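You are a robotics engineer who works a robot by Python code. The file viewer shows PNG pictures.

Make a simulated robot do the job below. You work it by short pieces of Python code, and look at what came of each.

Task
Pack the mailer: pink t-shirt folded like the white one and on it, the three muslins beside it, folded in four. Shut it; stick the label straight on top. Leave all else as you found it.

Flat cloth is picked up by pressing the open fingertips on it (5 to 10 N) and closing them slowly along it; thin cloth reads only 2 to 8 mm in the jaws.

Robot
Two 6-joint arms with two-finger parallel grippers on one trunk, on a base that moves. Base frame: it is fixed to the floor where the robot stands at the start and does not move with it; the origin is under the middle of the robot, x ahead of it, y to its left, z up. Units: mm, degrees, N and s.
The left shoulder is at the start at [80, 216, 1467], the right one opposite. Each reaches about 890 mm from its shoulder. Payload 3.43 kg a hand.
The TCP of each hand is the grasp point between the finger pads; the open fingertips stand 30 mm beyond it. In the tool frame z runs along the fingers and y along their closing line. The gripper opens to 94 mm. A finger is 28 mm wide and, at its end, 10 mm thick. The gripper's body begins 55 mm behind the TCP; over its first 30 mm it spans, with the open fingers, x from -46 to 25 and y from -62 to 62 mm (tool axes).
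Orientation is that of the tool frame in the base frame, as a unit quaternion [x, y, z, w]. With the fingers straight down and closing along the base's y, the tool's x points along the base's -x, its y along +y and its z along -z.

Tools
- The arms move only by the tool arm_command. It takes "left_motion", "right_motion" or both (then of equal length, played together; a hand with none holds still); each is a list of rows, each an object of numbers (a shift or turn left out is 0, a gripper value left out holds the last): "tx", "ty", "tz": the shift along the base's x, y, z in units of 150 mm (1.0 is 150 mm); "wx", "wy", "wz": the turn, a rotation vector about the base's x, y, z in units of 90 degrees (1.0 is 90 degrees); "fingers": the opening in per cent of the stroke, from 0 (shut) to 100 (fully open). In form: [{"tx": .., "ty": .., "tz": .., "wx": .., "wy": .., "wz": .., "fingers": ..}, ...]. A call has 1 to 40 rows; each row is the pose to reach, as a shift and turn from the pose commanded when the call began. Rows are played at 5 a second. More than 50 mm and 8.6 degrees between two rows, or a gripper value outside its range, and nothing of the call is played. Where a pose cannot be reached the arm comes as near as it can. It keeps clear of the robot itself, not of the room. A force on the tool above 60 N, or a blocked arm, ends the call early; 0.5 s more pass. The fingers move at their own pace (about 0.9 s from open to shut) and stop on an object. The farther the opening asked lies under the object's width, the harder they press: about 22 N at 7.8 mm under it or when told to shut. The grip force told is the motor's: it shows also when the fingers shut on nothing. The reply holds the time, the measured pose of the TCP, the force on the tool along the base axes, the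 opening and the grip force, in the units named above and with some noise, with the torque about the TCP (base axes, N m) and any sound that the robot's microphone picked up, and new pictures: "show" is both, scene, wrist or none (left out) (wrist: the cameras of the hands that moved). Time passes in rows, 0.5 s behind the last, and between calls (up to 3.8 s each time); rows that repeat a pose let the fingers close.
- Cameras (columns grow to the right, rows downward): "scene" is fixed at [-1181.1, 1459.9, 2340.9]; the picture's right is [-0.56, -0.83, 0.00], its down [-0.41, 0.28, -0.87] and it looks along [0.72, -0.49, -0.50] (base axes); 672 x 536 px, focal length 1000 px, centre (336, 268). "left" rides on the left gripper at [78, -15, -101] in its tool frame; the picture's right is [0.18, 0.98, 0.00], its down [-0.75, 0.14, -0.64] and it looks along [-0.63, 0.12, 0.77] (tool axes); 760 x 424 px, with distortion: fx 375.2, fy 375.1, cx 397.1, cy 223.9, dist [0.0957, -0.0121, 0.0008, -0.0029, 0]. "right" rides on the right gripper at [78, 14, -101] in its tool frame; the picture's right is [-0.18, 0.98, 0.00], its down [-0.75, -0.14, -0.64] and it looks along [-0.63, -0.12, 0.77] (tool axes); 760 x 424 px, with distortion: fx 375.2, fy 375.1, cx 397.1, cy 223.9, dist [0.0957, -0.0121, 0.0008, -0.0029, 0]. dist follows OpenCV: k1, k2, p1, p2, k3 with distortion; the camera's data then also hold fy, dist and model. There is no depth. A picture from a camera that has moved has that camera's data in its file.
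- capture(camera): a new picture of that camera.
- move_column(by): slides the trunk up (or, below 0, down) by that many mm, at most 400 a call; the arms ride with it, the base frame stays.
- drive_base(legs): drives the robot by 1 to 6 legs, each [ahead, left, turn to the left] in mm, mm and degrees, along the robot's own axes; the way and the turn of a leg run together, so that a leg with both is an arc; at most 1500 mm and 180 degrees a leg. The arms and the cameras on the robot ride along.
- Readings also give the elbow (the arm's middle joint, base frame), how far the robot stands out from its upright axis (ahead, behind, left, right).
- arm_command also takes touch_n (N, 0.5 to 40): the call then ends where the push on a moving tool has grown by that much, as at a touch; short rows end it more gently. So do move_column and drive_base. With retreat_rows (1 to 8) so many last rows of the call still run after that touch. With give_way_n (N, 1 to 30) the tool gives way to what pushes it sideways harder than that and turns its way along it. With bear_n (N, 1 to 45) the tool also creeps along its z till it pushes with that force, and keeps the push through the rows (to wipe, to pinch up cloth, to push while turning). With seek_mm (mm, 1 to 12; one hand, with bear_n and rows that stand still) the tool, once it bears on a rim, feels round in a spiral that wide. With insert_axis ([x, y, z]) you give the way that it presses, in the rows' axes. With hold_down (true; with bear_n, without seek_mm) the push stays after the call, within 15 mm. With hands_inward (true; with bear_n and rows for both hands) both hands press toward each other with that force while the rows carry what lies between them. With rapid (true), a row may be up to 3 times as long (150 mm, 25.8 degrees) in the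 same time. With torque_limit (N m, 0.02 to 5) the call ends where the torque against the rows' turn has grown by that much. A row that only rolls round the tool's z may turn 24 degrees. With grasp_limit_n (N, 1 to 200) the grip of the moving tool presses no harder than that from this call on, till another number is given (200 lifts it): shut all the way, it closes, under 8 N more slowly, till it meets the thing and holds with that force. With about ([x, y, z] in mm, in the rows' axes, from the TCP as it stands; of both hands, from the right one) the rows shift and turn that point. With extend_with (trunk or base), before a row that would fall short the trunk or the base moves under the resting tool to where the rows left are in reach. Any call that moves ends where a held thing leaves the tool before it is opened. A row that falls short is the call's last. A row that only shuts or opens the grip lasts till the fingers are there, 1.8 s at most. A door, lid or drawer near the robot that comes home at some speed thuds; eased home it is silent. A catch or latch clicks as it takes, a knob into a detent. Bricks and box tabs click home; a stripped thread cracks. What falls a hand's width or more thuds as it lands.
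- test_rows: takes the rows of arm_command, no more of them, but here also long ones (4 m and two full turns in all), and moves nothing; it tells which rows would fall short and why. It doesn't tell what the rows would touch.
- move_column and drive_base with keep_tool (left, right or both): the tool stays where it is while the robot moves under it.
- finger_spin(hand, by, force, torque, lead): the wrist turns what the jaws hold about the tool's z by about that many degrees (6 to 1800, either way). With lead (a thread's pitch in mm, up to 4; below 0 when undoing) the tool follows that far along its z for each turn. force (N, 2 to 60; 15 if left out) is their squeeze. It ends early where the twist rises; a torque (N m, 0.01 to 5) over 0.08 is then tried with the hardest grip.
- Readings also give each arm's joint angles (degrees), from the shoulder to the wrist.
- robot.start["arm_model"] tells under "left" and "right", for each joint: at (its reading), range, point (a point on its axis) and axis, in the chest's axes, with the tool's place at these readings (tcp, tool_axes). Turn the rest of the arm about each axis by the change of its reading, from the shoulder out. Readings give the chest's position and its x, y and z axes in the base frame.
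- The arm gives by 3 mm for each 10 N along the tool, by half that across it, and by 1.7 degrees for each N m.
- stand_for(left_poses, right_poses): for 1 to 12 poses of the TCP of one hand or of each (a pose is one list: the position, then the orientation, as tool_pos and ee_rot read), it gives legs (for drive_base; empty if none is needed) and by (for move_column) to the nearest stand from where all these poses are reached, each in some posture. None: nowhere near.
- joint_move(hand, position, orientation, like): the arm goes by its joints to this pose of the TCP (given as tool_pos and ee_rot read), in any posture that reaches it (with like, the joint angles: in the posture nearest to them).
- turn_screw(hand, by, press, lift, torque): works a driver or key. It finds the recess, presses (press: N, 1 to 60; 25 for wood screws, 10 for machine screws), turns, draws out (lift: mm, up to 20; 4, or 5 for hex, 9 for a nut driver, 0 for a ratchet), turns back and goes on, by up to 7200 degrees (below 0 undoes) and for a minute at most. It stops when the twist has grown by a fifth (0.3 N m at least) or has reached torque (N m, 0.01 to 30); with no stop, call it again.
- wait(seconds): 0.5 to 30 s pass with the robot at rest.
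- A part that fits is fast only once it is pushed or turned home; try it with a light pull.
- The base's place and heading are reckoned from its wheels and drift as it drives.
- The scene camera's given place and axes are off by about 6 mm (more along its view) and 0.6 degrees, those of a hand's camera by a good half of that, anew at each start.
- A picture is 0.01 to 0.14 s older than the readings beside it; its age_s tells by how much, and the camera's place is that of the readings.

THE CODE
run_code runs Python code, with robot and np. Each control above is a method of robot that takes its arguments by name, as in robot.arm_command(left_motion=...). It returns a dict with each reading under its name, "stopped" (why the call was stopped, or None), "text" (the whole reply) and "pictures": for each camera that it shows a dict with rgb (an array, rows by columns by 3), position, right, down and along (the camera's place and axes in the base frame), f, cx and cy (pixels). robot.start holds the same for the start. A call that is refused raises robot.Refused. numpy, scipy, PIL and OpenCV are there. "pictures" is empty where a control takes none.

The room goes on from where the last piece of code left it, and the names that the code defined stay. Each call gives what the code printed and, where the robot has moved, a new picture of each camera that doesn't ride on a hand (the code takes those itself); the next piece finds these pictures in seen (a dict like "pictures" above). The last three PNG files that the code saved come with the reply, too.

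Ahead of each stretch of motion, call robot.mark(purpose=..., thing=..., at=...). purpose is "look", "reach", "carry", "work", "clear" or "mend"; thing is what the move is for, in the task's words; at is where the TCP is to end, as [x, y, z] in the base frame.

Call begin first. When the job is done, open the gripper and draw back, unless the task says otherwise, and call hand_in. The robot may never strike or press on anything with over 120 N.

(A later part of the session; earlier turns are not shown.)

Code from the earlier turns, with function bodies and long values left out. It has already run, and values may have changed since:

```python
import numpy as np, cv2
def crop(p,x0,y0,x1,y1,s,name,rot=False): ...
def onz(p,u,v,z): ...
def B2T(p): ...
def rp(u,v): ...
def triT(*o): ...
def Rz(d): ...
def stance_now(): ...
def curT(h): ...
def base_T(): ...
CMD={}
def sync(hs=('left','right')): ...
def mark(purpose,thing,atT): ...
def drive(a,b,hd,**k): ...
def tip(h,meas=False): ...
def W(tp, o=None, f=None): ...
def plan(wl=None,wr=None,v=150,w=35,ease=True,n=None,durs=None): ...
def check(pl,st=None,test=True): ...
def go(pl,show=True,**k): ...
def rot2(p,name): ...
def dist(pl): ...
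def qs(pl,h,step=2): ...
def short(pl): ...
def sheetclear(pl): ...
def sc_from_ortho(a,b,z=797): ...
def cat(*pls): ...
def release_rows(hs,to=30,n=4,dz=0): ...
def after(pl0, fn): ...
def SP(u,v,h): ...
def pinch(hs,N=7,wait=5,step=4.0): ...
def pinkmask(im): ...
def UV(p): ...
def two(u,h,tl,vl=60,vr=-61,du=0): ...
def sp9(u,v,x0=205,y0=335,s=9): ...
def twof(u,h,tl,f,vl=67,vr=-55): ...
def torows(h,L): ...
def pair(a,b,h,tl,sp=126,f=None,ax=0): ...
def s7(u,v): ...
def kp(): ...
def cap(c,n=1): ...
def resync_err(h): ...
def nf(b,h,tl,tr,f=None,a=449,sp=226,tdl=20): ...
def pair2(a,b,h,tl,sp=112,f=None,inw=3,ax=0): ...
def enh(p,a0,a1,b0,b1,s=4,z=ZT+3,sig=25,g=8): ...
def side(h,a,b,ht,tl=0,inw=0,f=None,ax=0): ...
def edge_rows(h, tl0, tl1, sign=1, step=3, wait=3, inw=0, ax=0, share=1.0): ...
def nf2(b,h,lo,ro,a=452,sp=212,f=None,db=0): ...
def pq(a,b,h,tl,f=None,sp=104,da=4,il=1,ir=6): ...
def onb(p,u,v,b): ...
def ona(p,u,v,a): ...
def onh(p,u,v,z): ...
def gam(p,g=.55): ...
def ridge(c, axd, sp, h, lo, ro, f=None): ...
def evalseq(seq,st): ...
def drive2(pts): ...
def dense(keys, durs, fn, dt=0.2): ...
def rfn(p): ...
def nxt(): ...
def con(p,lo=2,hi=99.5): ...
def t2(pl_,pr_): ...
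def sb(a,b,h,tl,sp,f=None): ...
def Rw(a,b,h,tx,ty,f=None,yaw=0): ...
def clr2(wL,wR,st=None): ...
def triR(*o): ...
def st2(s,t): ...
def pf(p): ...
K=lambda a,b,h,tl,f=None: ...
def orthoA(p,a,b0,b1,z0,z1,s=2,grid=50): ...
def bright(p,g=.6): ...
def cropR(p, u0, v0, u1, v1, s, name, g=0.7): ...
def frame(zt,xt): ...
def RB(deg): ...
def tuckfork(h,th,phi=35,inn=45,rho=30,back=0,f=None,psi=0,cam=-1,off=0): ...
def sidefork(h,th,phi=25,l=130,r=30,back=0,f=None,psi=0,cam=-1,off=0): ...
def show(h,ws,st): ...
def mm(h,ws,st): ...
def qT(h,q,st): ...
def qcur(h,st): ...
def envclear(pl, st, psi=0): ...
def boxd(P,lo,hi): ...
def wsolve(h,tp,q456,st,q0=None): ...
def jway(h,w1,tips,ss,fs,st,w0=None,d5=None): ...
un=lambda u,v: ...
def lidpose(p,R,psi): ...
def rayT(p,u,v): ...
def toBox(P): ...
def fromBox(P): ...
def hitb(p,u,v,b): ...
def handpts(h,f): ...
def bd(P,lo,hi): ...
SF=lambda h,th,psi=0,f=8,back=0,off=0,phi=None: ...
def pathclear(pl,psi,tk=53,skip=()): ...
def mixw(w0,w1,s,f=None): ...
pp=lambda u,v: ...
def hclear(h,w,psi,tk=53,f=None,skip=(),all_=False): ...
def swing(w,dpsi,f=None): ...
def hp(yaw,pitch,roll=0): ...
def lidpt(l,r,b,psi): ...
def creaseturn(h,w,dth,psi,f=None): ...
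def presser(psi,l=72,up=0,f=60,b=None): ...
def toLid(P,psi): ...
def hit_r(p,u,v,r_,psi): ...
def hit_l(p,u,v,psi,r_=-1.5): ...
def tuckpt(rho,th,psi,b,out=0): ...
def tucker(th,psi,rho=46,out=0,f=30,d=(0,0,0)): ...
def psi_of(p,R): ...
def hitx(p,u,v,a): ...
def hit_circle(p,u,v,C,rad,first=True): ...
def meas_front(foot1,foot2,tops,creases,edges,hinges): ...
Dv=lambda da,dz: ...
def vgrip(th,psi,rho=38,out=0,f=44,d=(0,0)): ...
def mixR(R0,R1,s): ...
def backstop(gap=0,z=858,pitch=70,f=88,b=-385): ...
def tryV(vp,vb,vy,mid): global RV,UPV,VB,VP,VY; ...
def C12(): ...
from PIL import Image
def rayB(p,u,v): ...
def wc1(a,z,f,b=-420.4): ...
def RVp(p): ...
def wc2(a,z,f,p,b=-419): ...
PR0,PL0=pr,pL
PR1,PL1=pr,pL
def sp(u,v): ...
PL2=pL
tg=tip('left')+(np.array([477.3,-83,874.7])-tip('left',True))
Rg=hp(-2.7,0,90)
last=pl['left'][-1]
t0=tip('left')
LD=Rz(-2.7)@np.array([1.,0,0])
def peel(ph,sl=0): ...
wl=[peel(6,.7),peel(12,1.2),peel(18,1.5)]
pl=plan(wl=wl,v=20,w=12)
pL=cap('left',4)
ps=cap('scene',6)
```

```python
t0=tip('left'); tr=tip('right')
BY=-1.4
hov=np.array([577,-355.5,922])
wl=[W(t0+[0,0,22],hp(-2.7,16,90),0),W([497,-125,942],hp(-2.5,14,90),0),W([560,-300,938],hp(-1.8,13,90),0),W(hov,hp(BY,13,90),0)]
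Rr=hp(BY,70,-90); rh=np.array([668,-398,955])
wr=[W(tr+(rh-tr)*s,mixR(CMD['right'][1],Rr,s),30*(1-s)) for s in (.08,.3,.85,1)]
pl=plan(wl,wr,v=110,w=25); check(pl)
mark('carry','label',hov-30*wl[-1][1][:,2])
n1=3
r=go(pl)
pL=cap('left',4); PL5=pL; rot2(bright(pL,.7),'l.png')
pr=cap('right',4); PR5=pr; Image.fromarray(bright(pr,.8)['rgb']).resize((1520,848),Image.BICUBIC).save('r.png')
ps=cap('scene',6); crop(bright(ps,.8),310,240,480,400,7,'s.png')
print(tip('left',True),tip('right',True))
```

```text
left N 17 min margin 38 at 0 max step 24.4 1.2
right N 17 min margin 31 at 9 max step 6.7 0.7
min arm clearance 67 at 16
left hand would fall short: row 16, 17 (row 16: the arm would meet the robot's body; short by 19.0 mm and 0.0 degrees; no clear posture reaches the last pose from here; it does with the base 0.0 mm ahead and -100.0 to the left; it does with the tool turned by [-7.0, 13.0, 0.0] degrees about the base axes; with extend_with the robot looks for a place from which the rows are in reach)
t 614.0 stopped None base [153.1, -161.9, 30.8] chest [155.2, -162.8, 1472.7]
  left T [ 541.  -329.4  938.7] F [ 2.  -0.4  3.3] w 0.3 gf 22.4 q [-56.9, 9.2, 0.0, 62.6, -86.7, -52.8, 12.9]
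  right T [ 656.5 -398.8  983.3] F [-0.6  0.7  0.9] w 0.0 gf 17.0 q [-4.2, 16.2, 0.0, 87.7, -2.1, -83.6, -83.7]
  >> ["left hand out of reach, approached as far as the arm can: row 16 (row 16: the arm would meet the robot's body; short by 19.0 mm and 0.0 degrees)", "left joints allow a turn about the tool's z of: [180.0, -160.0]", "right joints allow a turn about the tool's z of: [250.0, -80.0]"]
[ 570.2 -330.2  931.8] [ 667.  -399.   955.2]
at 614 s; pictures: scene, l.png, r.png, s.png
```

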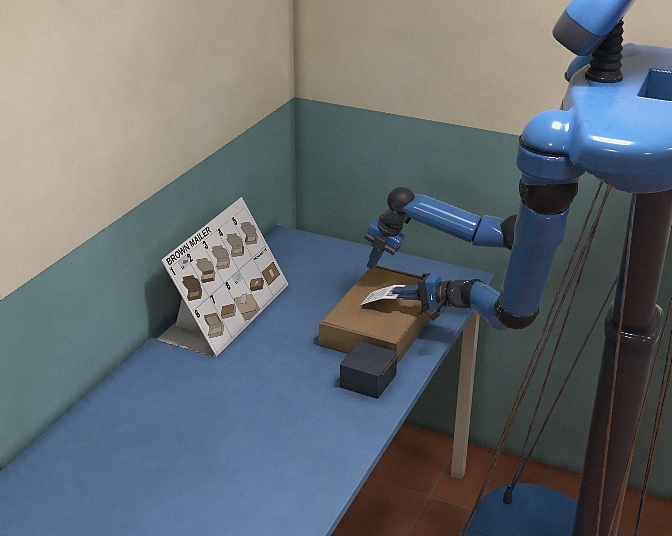

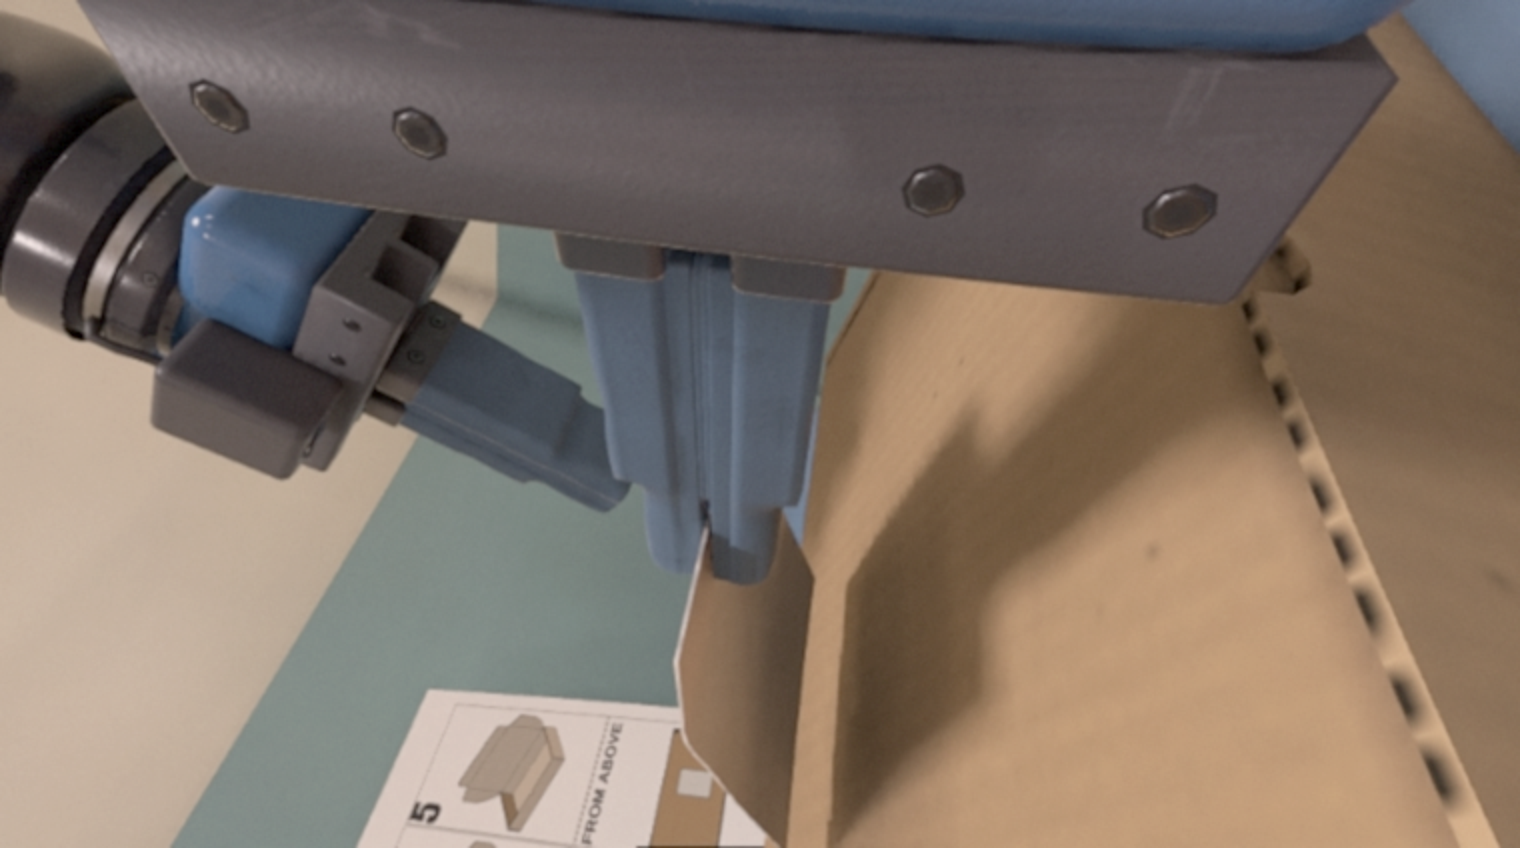

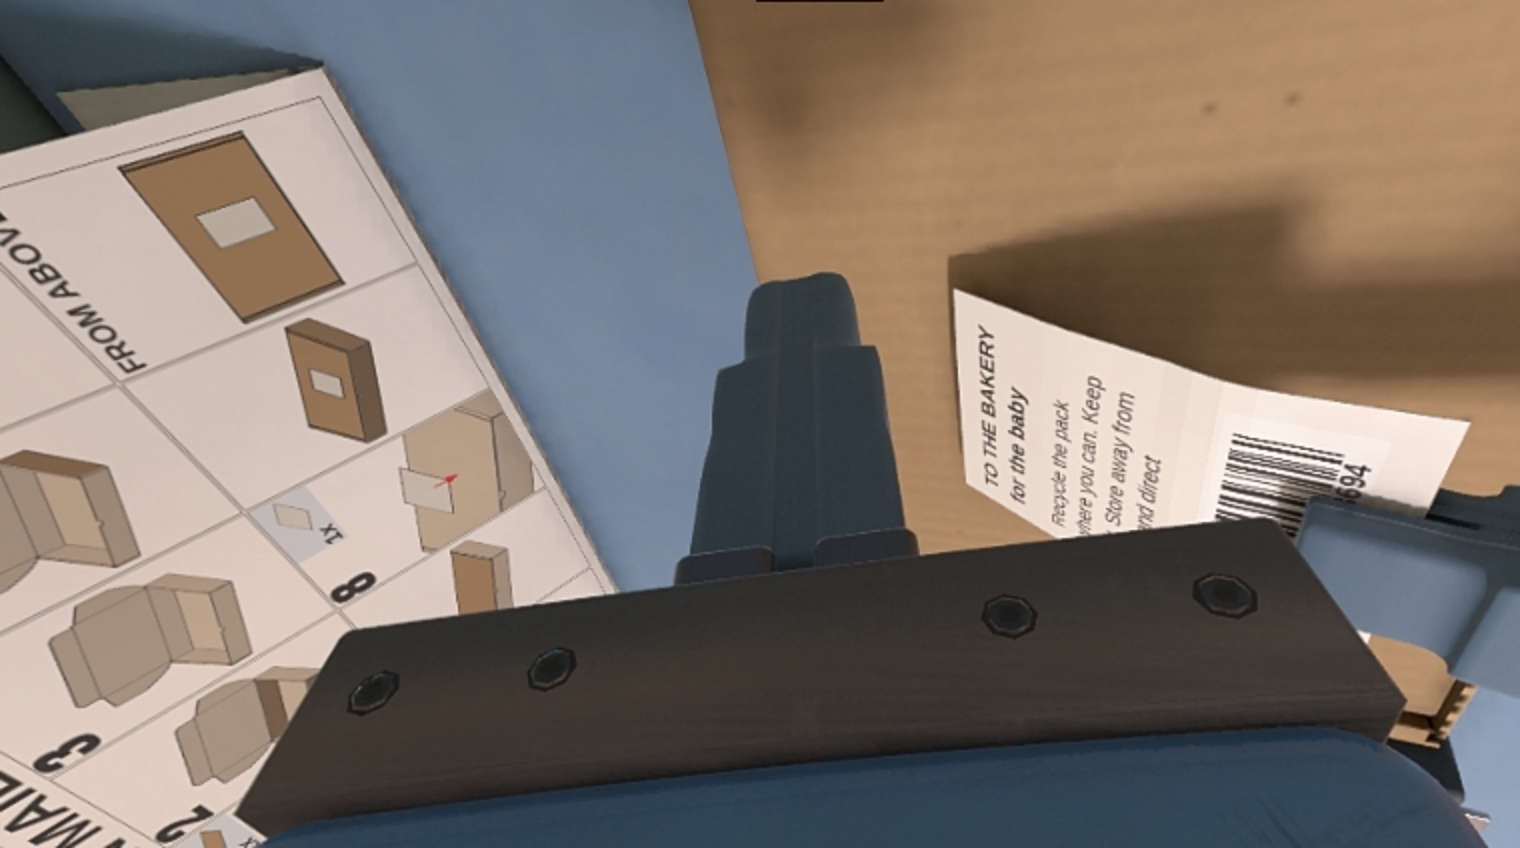

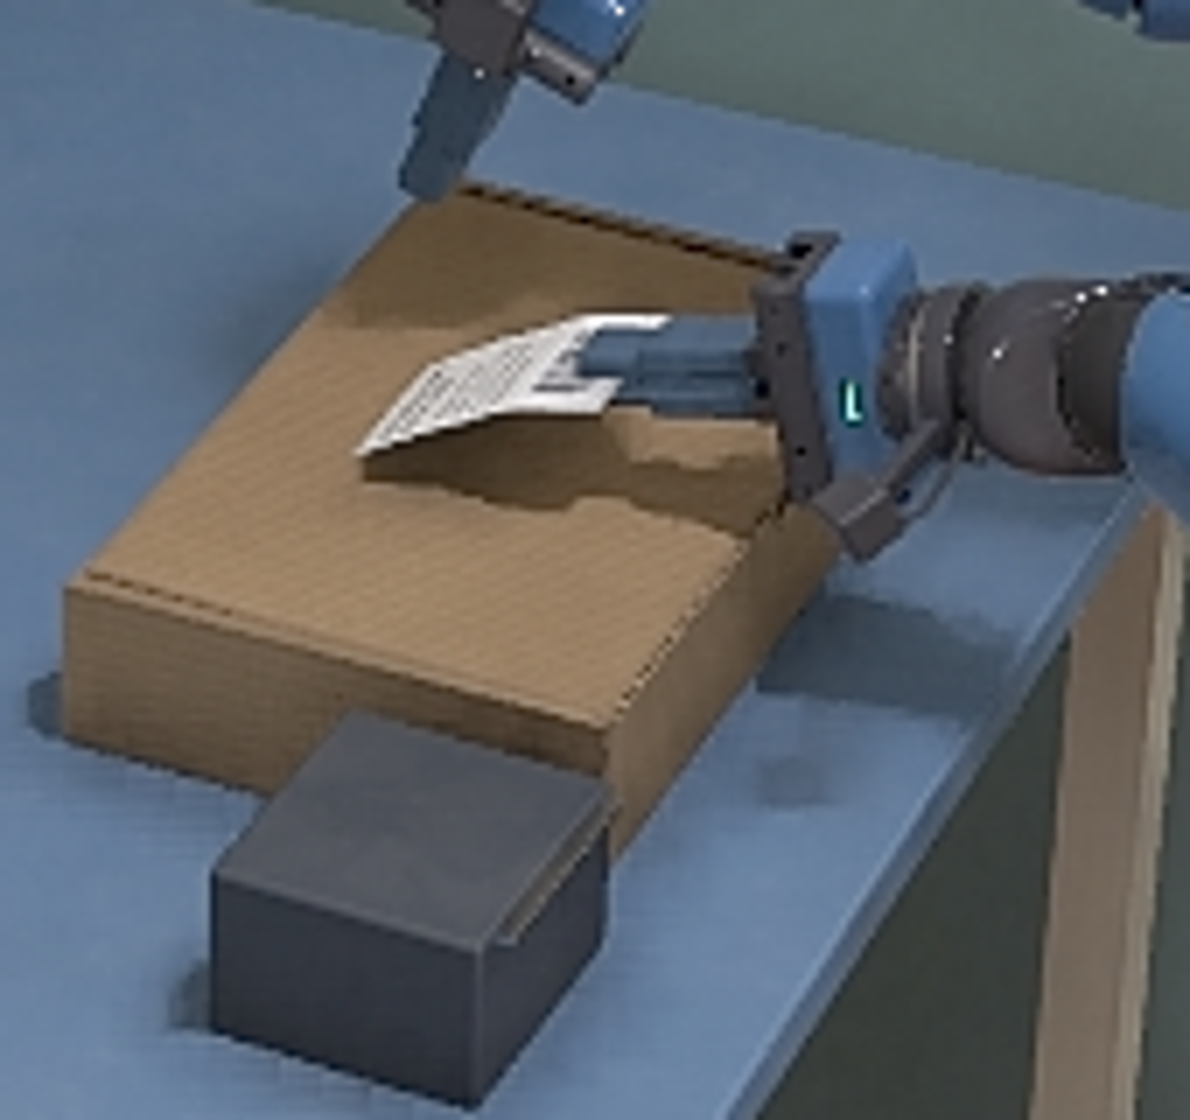

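```python
sync()
print(robot.test_rows(left_motion=[{'tx':0}])['text'])
def tst(t,R,db,da=0):
    t=np.array(t,float)+[da,db,0]
    pl={'left':[(t-30*R[:,2],R,0)]}
    return short(pl)[:60]
for db in (30,50,70,90):
    print(db,[tst(t,hp(BY,p,90),db) for t,p in (([577,-356,897],14),([577,-356,890],14),([540,-356,895],14),([500,-340,905],14))])
# label corners
def tr2(uvL,uvR): return triT((PL5,*rp(*uvL)),(PR5,uvR[0]/2-.25,uvR[1]/2-.25))
print('far right',tr2((815,580),(954,289)))
def onR(p,u,v,z): return B2T(onz(p,u/2-.25,v/2-.25,z))
for z in (880,885,890): print(z,onR(PR5,954,289,z),onR(PR5,967,485,z))
print('shadow',onR(PR5,949,257,875))
print('near right',onR(PR5,1470,422,936.3),'hinge',onR(PR5,1222,381,927),onR(PR5,1222,381,924))
print('back edge',[onR(PR5,u,v,875).round(1) for u,v in((690,3),(722,130),(757,275))])
```

```text
every row is in reach
30 ['every row is in reach', 'every row is in reach', 'left hand would fall short: row 1 (row 1: the arm would meet', 'left hand would fall short: row 1 (row 1: the arm would meet']
50 ['every row is in reach', 'every row is in reach', 'left hand would fall short: row 1 (row 1: the arm would meet', 'left hand would fall short: row 1 (row 1: the arm would meet']
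70 ['every row is in reach', 'every row is in reach', 'left hand would fall short: row 1 (row 1: the arm would meet', 'left hand would fall short: row 1 (row 1: the arm would meet']
90 ['every row is in reach', 'every row is in reach', 'every row is in reach', 'left hand would fall short: row 1 (row 1: the arm would meet']
far right (array([ 654.7, -370.4,  886.6]), [0.9, 0.9])
880 [ 655.7 -367.6  880. ] [ 657.2 -289.   880. ]
885 [ 654.4 -370.4  885. ] [ 656.  -293.9  885. ]
890 [ 653.2 -373.3  890. ] [ 654.7 -298.8  890. ]
shadow [ 657.6 -375.1  875. ]
near right [ 555.2 -370.7  936.3] hinge [ 591.2 -371.6  927. ] [ 590.9 -369.4  924. ]
back edge [array([ 718.4, -447. ,  875. ]), array([ 719. , -416.2,  875. ]), array([ 720.4, -371. ,  875. ])]
at 614 s; pictures: scene
```

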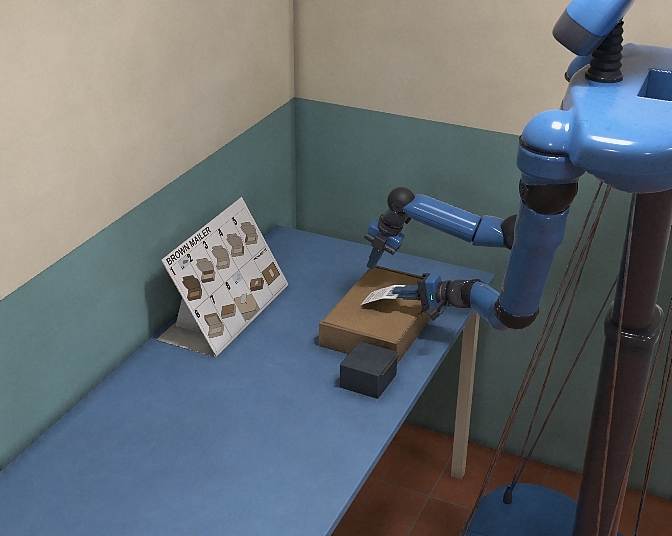

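```python
bt=base_T()
mark('carry','label',CMD['left'][0])
r=drive(bt[0],bt[1]-105,bt[2],keep_tool='both')
st=stance_now(); print(st)
pL=cap('left',4); PL6=pL; rot2(bright(pL,.7),'l.png')
pr=cap('right',4); PR6=pr; Image.fromarray(bright(pr,.8)['rgb']).resize((1520,848),Image.BICUBIC).save('r.png')
print(tip('left',True),tip('right',True), np.degrees(np.arctan2(*curT('left')[1][[1,0],2])))
```

```text
t 616.9 stopped None base [206.6, -251.6, 31.3] chest [208.0, -251.3, 1472.7]
  left T [ 541.1 -327.6  938. ] F [3.8 0.1 1.8] w 0.3 gf 22.2 q [-46.0, -4.6, 0.0, 78.5, -88.0, -42.6, 9.5]
  right T [ 657.4 -396.   983.6] F [-0.8 -0.2 -0.3] w 0.0 gf 17.3 q [-17.0, 19.6, 0.0, 82.8, -6.5, -83.1, -71.1]
base T [  50.3 -321.6    0.8]
(np.float64(51.67447475981244), np.float64(-322.0953875147819), 0.8000000000000007, np.float64(1472.7))
[ 570.3 -328.4  931.2] [ 667.8 -396.3  955.5] -1.5672109092866782
at 617 s; pictures: scene, l.png, r.png
```

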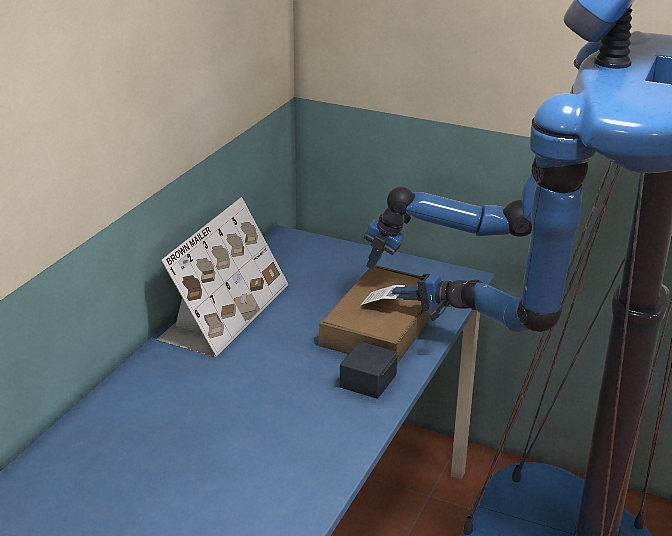

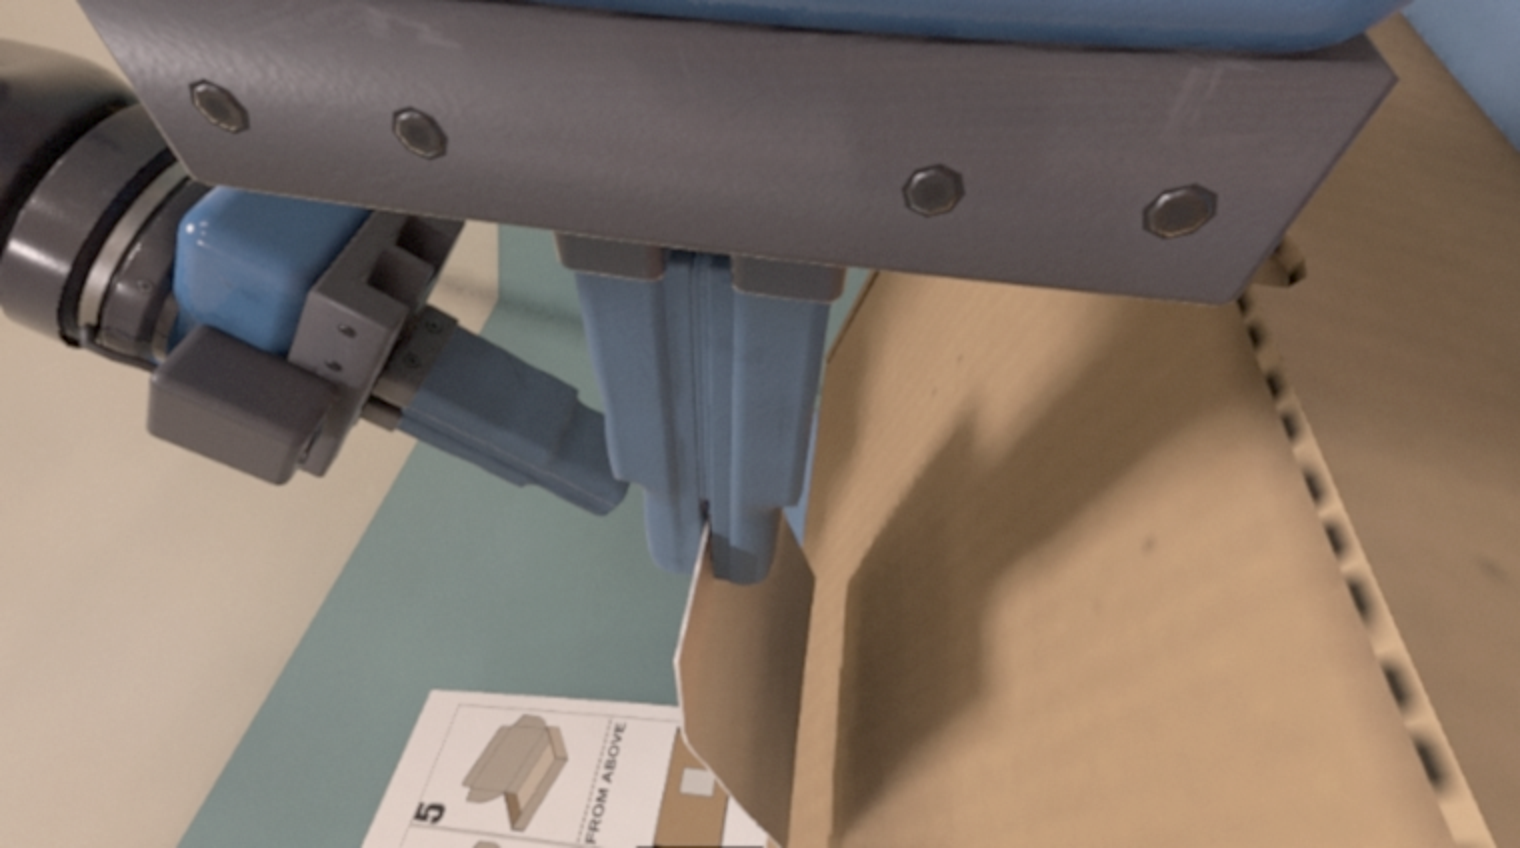

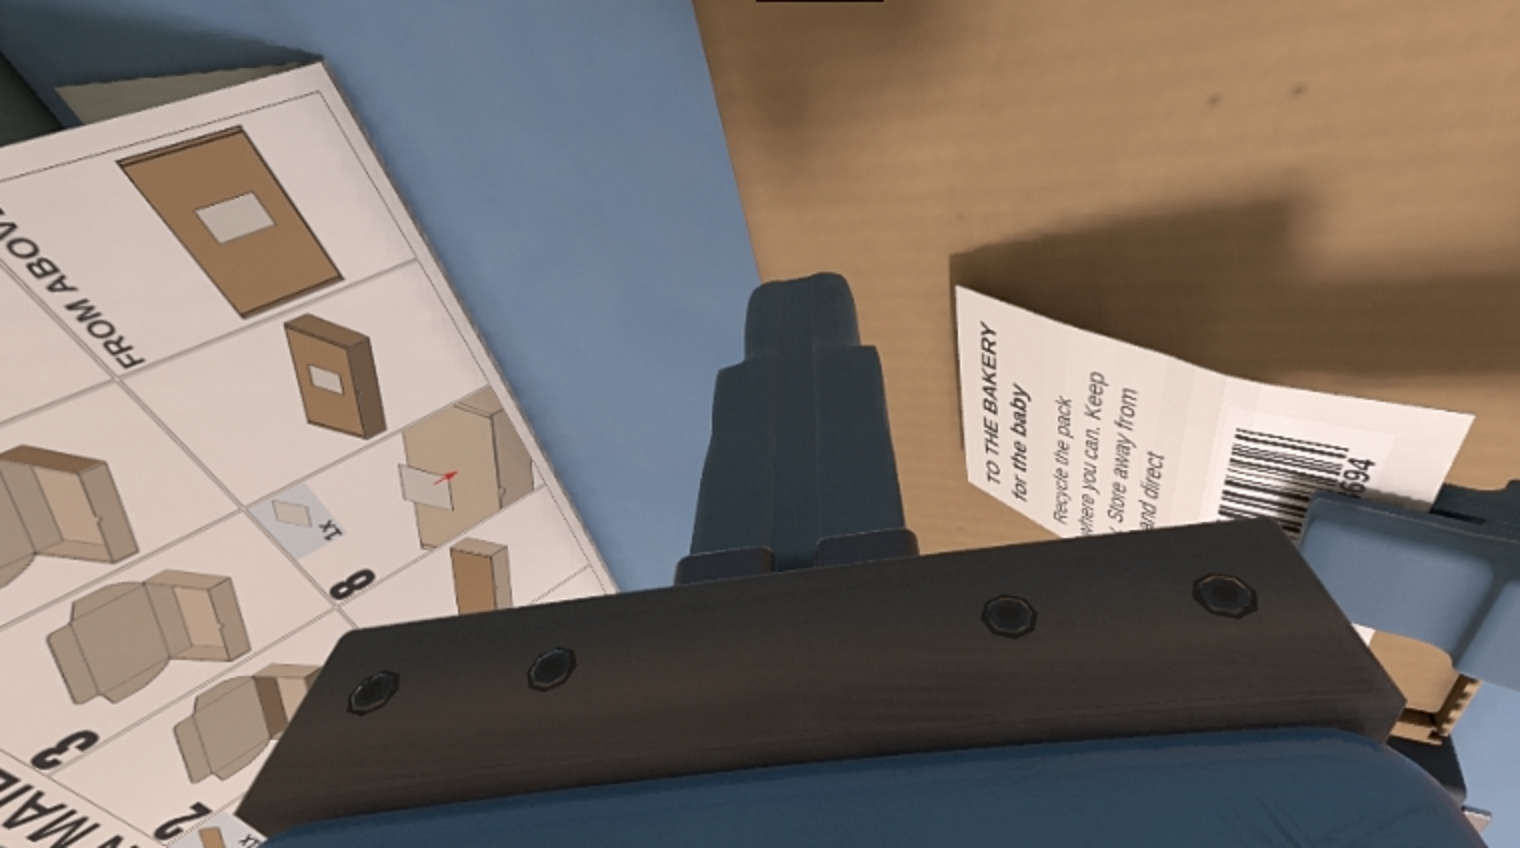

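```python
from scipy.ndimage import map_coordinates, gaussian_filter1d
def edgefit(p,A,B,z,ch=lambda im:im[...,0].astype(float)-im[...,2],n=25,hw=5):
    # A,B in full-res pixels; returns points on plane z
    im=ch(p['rgb']); A=np.array(A,float); B=np.array(B,float); d=(B-A)/np.linalg.norm(B-A); nn=np.array([-d[1],d[0]]); P=[]
    s=np.linspace(-hw,hw,81)
    for t in np.linspace(0,1,n):
        c=A+(B-A)*t
        pr_=np.mean([map_coordinates(im,[c[1]+s*nn[1]+k*d[1],c[0]+s*nn[0]+k*d[0]],order=1,mode='nearest') for k in(-1,0,1)],0)
        g=np.abs(np.gradient(gaussian_filter1d(pr_,5))); i=np.argmax(g); q=c+s[i]*nn
        P.append(B2T(onz(p,q[0],q[1],z)))
    return np.array(P)
def ang(P):
    c=P.mean(0); v=np.linalg.svd(P[:,:2]-c[:2])[2][0]; a=np.degrees(np.arctan2(v[1],v[0])); return c.round(1),round((a+45)%90-45,2),round(float(np.ptp((P[:,:2]-c[:2])@v)))
h2=lambda u,v:(u/2-.25,v/2-.25)
print('back edge',ang(edgefit(PR6,h2(695,8),h2(758,265),875)))
lum=lambda im:im[...,2].astype(float)
print('label far edge',ang(edgefit(PR6,h2(958,300),h2(967,470),886,lum,hw=3)))
print('FR',triT((PL6,*rp(815,578)),(PR6,*h2(956,285))))
for z in(928,932,936): print('NR',onR(PR6,1474,415,z))
print('front wall top (left cam)',[onh(PL6,u,v,874).round(1) for u,v in((1252,296),(1330,470),(1500,845))])
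print('notch',onh(PL6,1252,292,874))
print('NL corner (right cam)',onR(PR6,1441,744,874))
print('PR1 back',ang(edgefit(PR1,h2(618,8),h2(700,280),875)),'front',[onR(PR1,u,v,874).round(1) for u,v in((1518,95),(1452,243),(1326,578))])
print('PR1 FL',onR(PR1,770,530,874),'PR0 FR',onR(PR0,748,178,874))
```

```text
back edge (array([ 719.8, -409.8,  875. ]), np.float64(-1.47), 72)
label far edge (array([ 655.5, -333.5,  886. ]), np.float64(-1.13), 66)
FR (array([ 654.7, -369. ,  886.8]), [0.8, 0.8])
NR [ 552.4 -362.8  928. ]
NR [ 554.  -365.9  932. ]
NR [ 555.5 -369.   936. ]
front wall top (left cam) [array([ 498.3, -340.7,  874. ]), array([ 498.1, -310.4,  874. ]), array([ 498.6, -273.9,  874. ])]
notch [ 498.1 -341.3  874. ]
NL corner (right cam) [ 504.  -174.5  874. ]
PR1 back (array([ 719.8, -377. ,  875. ]), np.float64(-1.46), 92) front [array([ 499.3, -375.8,  874. ]), array([ 500.6, -344.2,  874. ]), array([ 502.1, -225.9,  874. ])]
PR1 FL [ 728.9 -181.5  874. ] PR0 FR [ 717.9 -536.9  874. ]
at 617 s; pictures: none, as the robot has not moved
```

```python
sync()
BY=-1.5; Rl=hp(-1.75,13,90); Rr=hp(BY,78,-90)
tr=tip('right')
wl=[W([581,-351,929],Rl,0),W([582.6,-354.8,920],Rl,0),W([577.3,-354.7,907.5],Rl,0),W([574,-354.6,895.5],Rl,0)]
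rh=np.array([659,-357.2,892])
wr=[W([666,-380,942],mixR(CMD['right'][1],Rr,.4),0),W([664,-370,928],mixR(CMD['right'][1],Rr,.7),0),W([661,-361,910],Rr,0),W(rh,Rr,0)]
pl=plan(wl,wr,durs=[.7,.6,.6,.6]); check(pl)
ok='every row' in short(pl)
if ok:
    mark('carry','label',wl[-1][0]-30*Rl[:,2])
    r=go(pl)
    pL=cap('left',4); PL7=pL; rot2(bright(pL,.7),'l.png')
    pr=cap('right',4); PR7=pr; Image.fromarray(bright(pr,.8)['rgb']).resize((1520,848),Image.BICUBIC).save('r.png')
    ps=cap('scene',6); crop(bright(ps,.8),310,240,480,400,7,'s.png')
    print(tip('left',True),tip('right',True))
```

```text
left N 15 min margin 54 at 13 max step 7.8 0.1
right N 15 min margin 32 at 0 max step 6.3 0.9
min arm clearance 50 at 14
every row is in reach
t 620.3 stopped None base [206.6, -251.6, 31.3] chest [208.5, -251.8, 1472.7]
  left T [ 544.7 -353.9  902.3] F [4.1 1.6 3. ] w 0.3 gf 22.4 q [-48.8, 1.9, 0.0, 64.2, -95.2, -45.4, 20.7]
  right T [ 652.8 -357.   921.2] F [-1.6  0.   0.3] w 0.0 gf 17.4 q [-20.4, 26.2, 0.0, 63.0, -4.8, -78.0, -67.1]
  >> ["left joints allow a turn about the tool's z of: [190.0, -150.0]", "right joints allow a turn about the tool's z of: [240.0, -100.0]"]
[ 573.9 -354.7  895.5] [ 659.1 -357.2  891.9]
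at 620 s; pictures: scene, l.png, r.png, s.png
```

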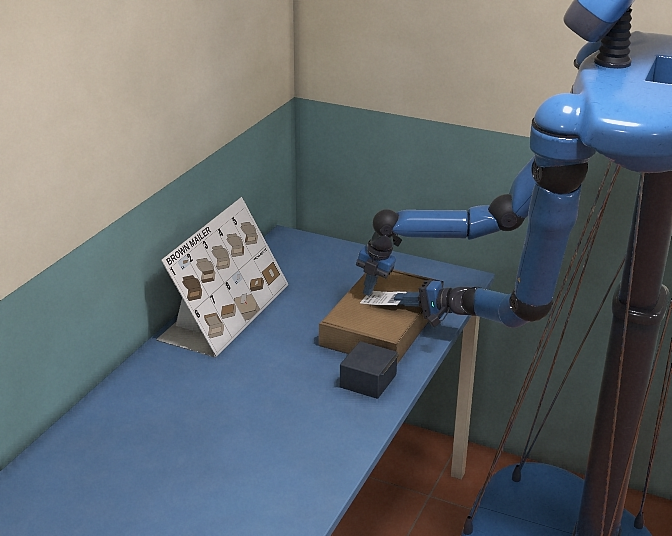

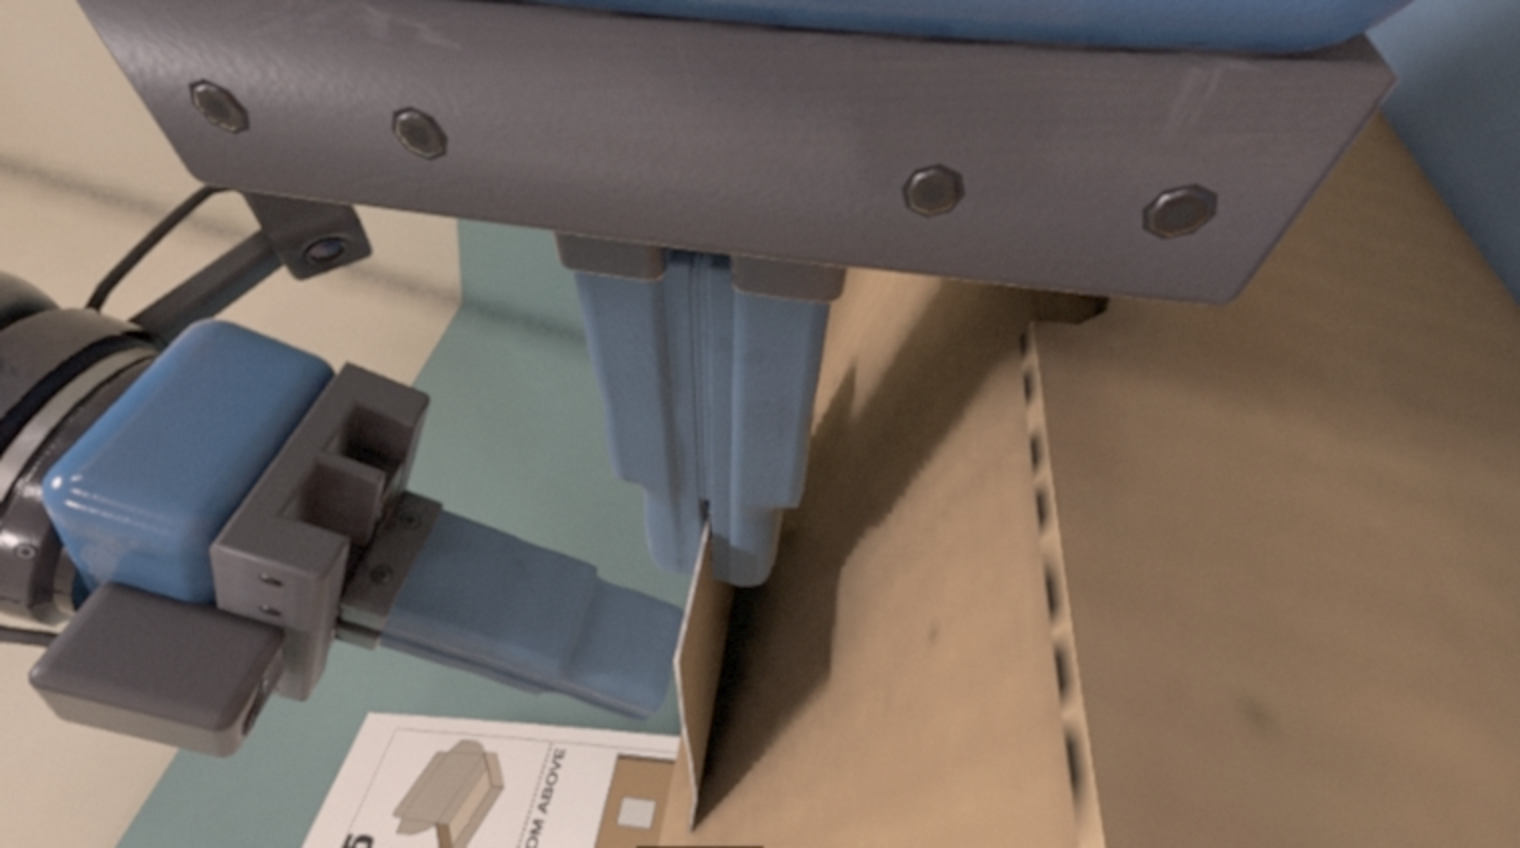

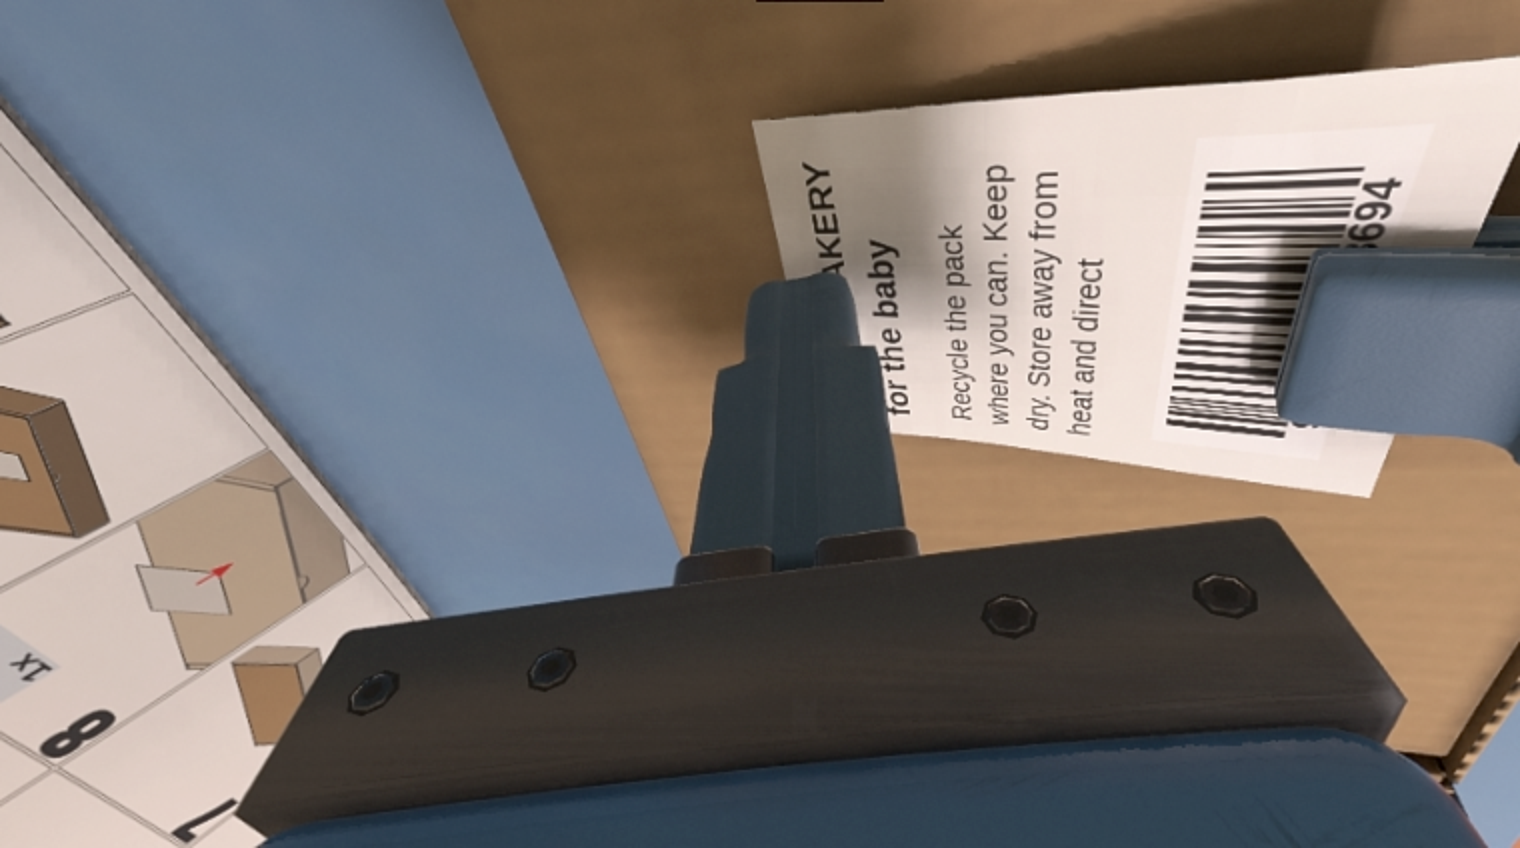

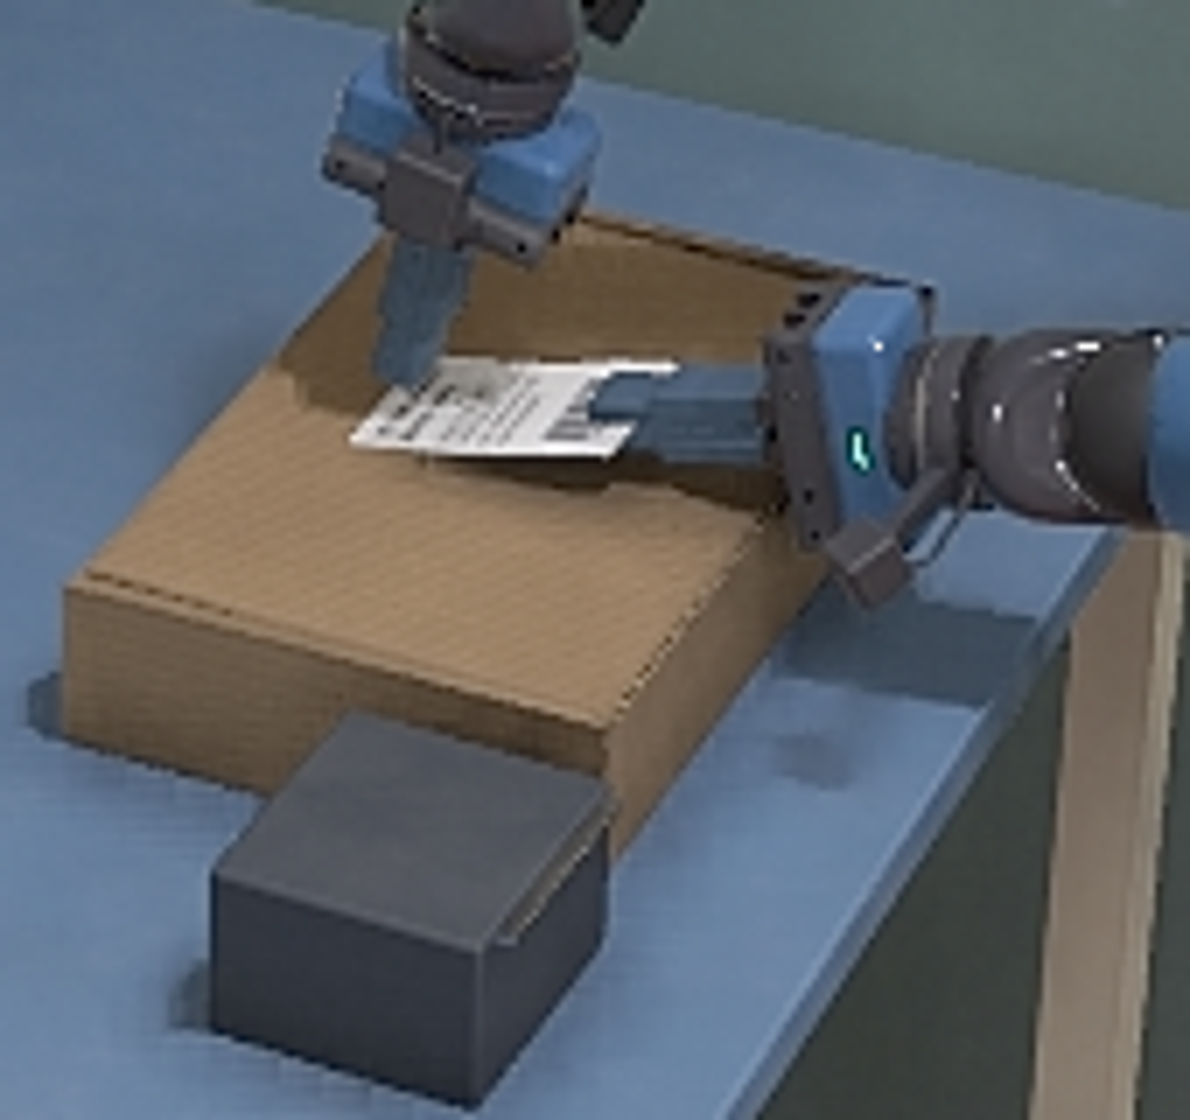

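```python
print('back edge',ang(edgefit(PR7,h2(447,8),h2(670,520),876)))
print('label far edge',ang(edgefit(PR7,h2(755,132),h2(783,268),876,lum,hw=3)))
print('FR',onR(PR7,752,121,876),'NL',onR(PR7,1370,498,900))
a1=ang(edgefit(PR7,h2(447,8),h2(670,520),876))[1]; a2=ang(edgefit(PR7,h2(755,132),h2(783,268),876,lum,hw=3))[1]
FRc=onR(PR7,752,121,876)
if abs(a1-a2)<1.5 and FRc[0]>661:
    R=CMD['right'][1]; t=tip('right')
    tg=np.array([min(FRc[0]+1-4,665),t[1],880.5])
    pl=plan(wr=[W(tg,R,0)],v=30)
    pl['right']+=[pl['right'][-1]]*6
    mark('work','label',np.array([tg[0],tg[1],877])-30*R[:,2])
    r=go(pl,bear_n=8,hold_down=True)
    print(tip('right',True))
    pL=cap('left',4); rot2(bright(pL,.7),'l.png')
    pr=cap('right',4); PR8=pr; Image.fromarray(bright(pr,.8)['rgb']).resize((1520,848),Image.BICUBIC).save('r.png')
```

```text
back edge (array([ 718.5, -365.9,  876. ]), np.float64(-1.6), 133)
label far edge (array([ 666.3, -380.7,  876. ]), np.float64(-1.23), 28)
FR [ 665.8 -396.   876. ] NL [ 560.7 -321.4  900. ]
t 622.4 stopped None base [206.6, -251.6, 31.3] chest [208.0, -252.4, 1472.7]
  left T [ 546.1 -354.2  902. ] F [8.4 1.9 0.8] w 0.3 gf 22.1 q [-48.6, 2.1, 0.0, 63.9, -95.2, -45.1, 21.0]
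  right T [ 657.2 -357.5  906.3] F [-6.  -1.8  6.9] w 0.0 gf 17.5 q [-20.2, 27.8, 0.0, 57.6, -4.7, -74.5, -67.1]
  >> ["right joints allow a turn about the tool's z of: [240.0, -100.0]"]
[ 663.3 -357.7  876.9]
at 622 s; pictures: scene, l.png, r.png
```

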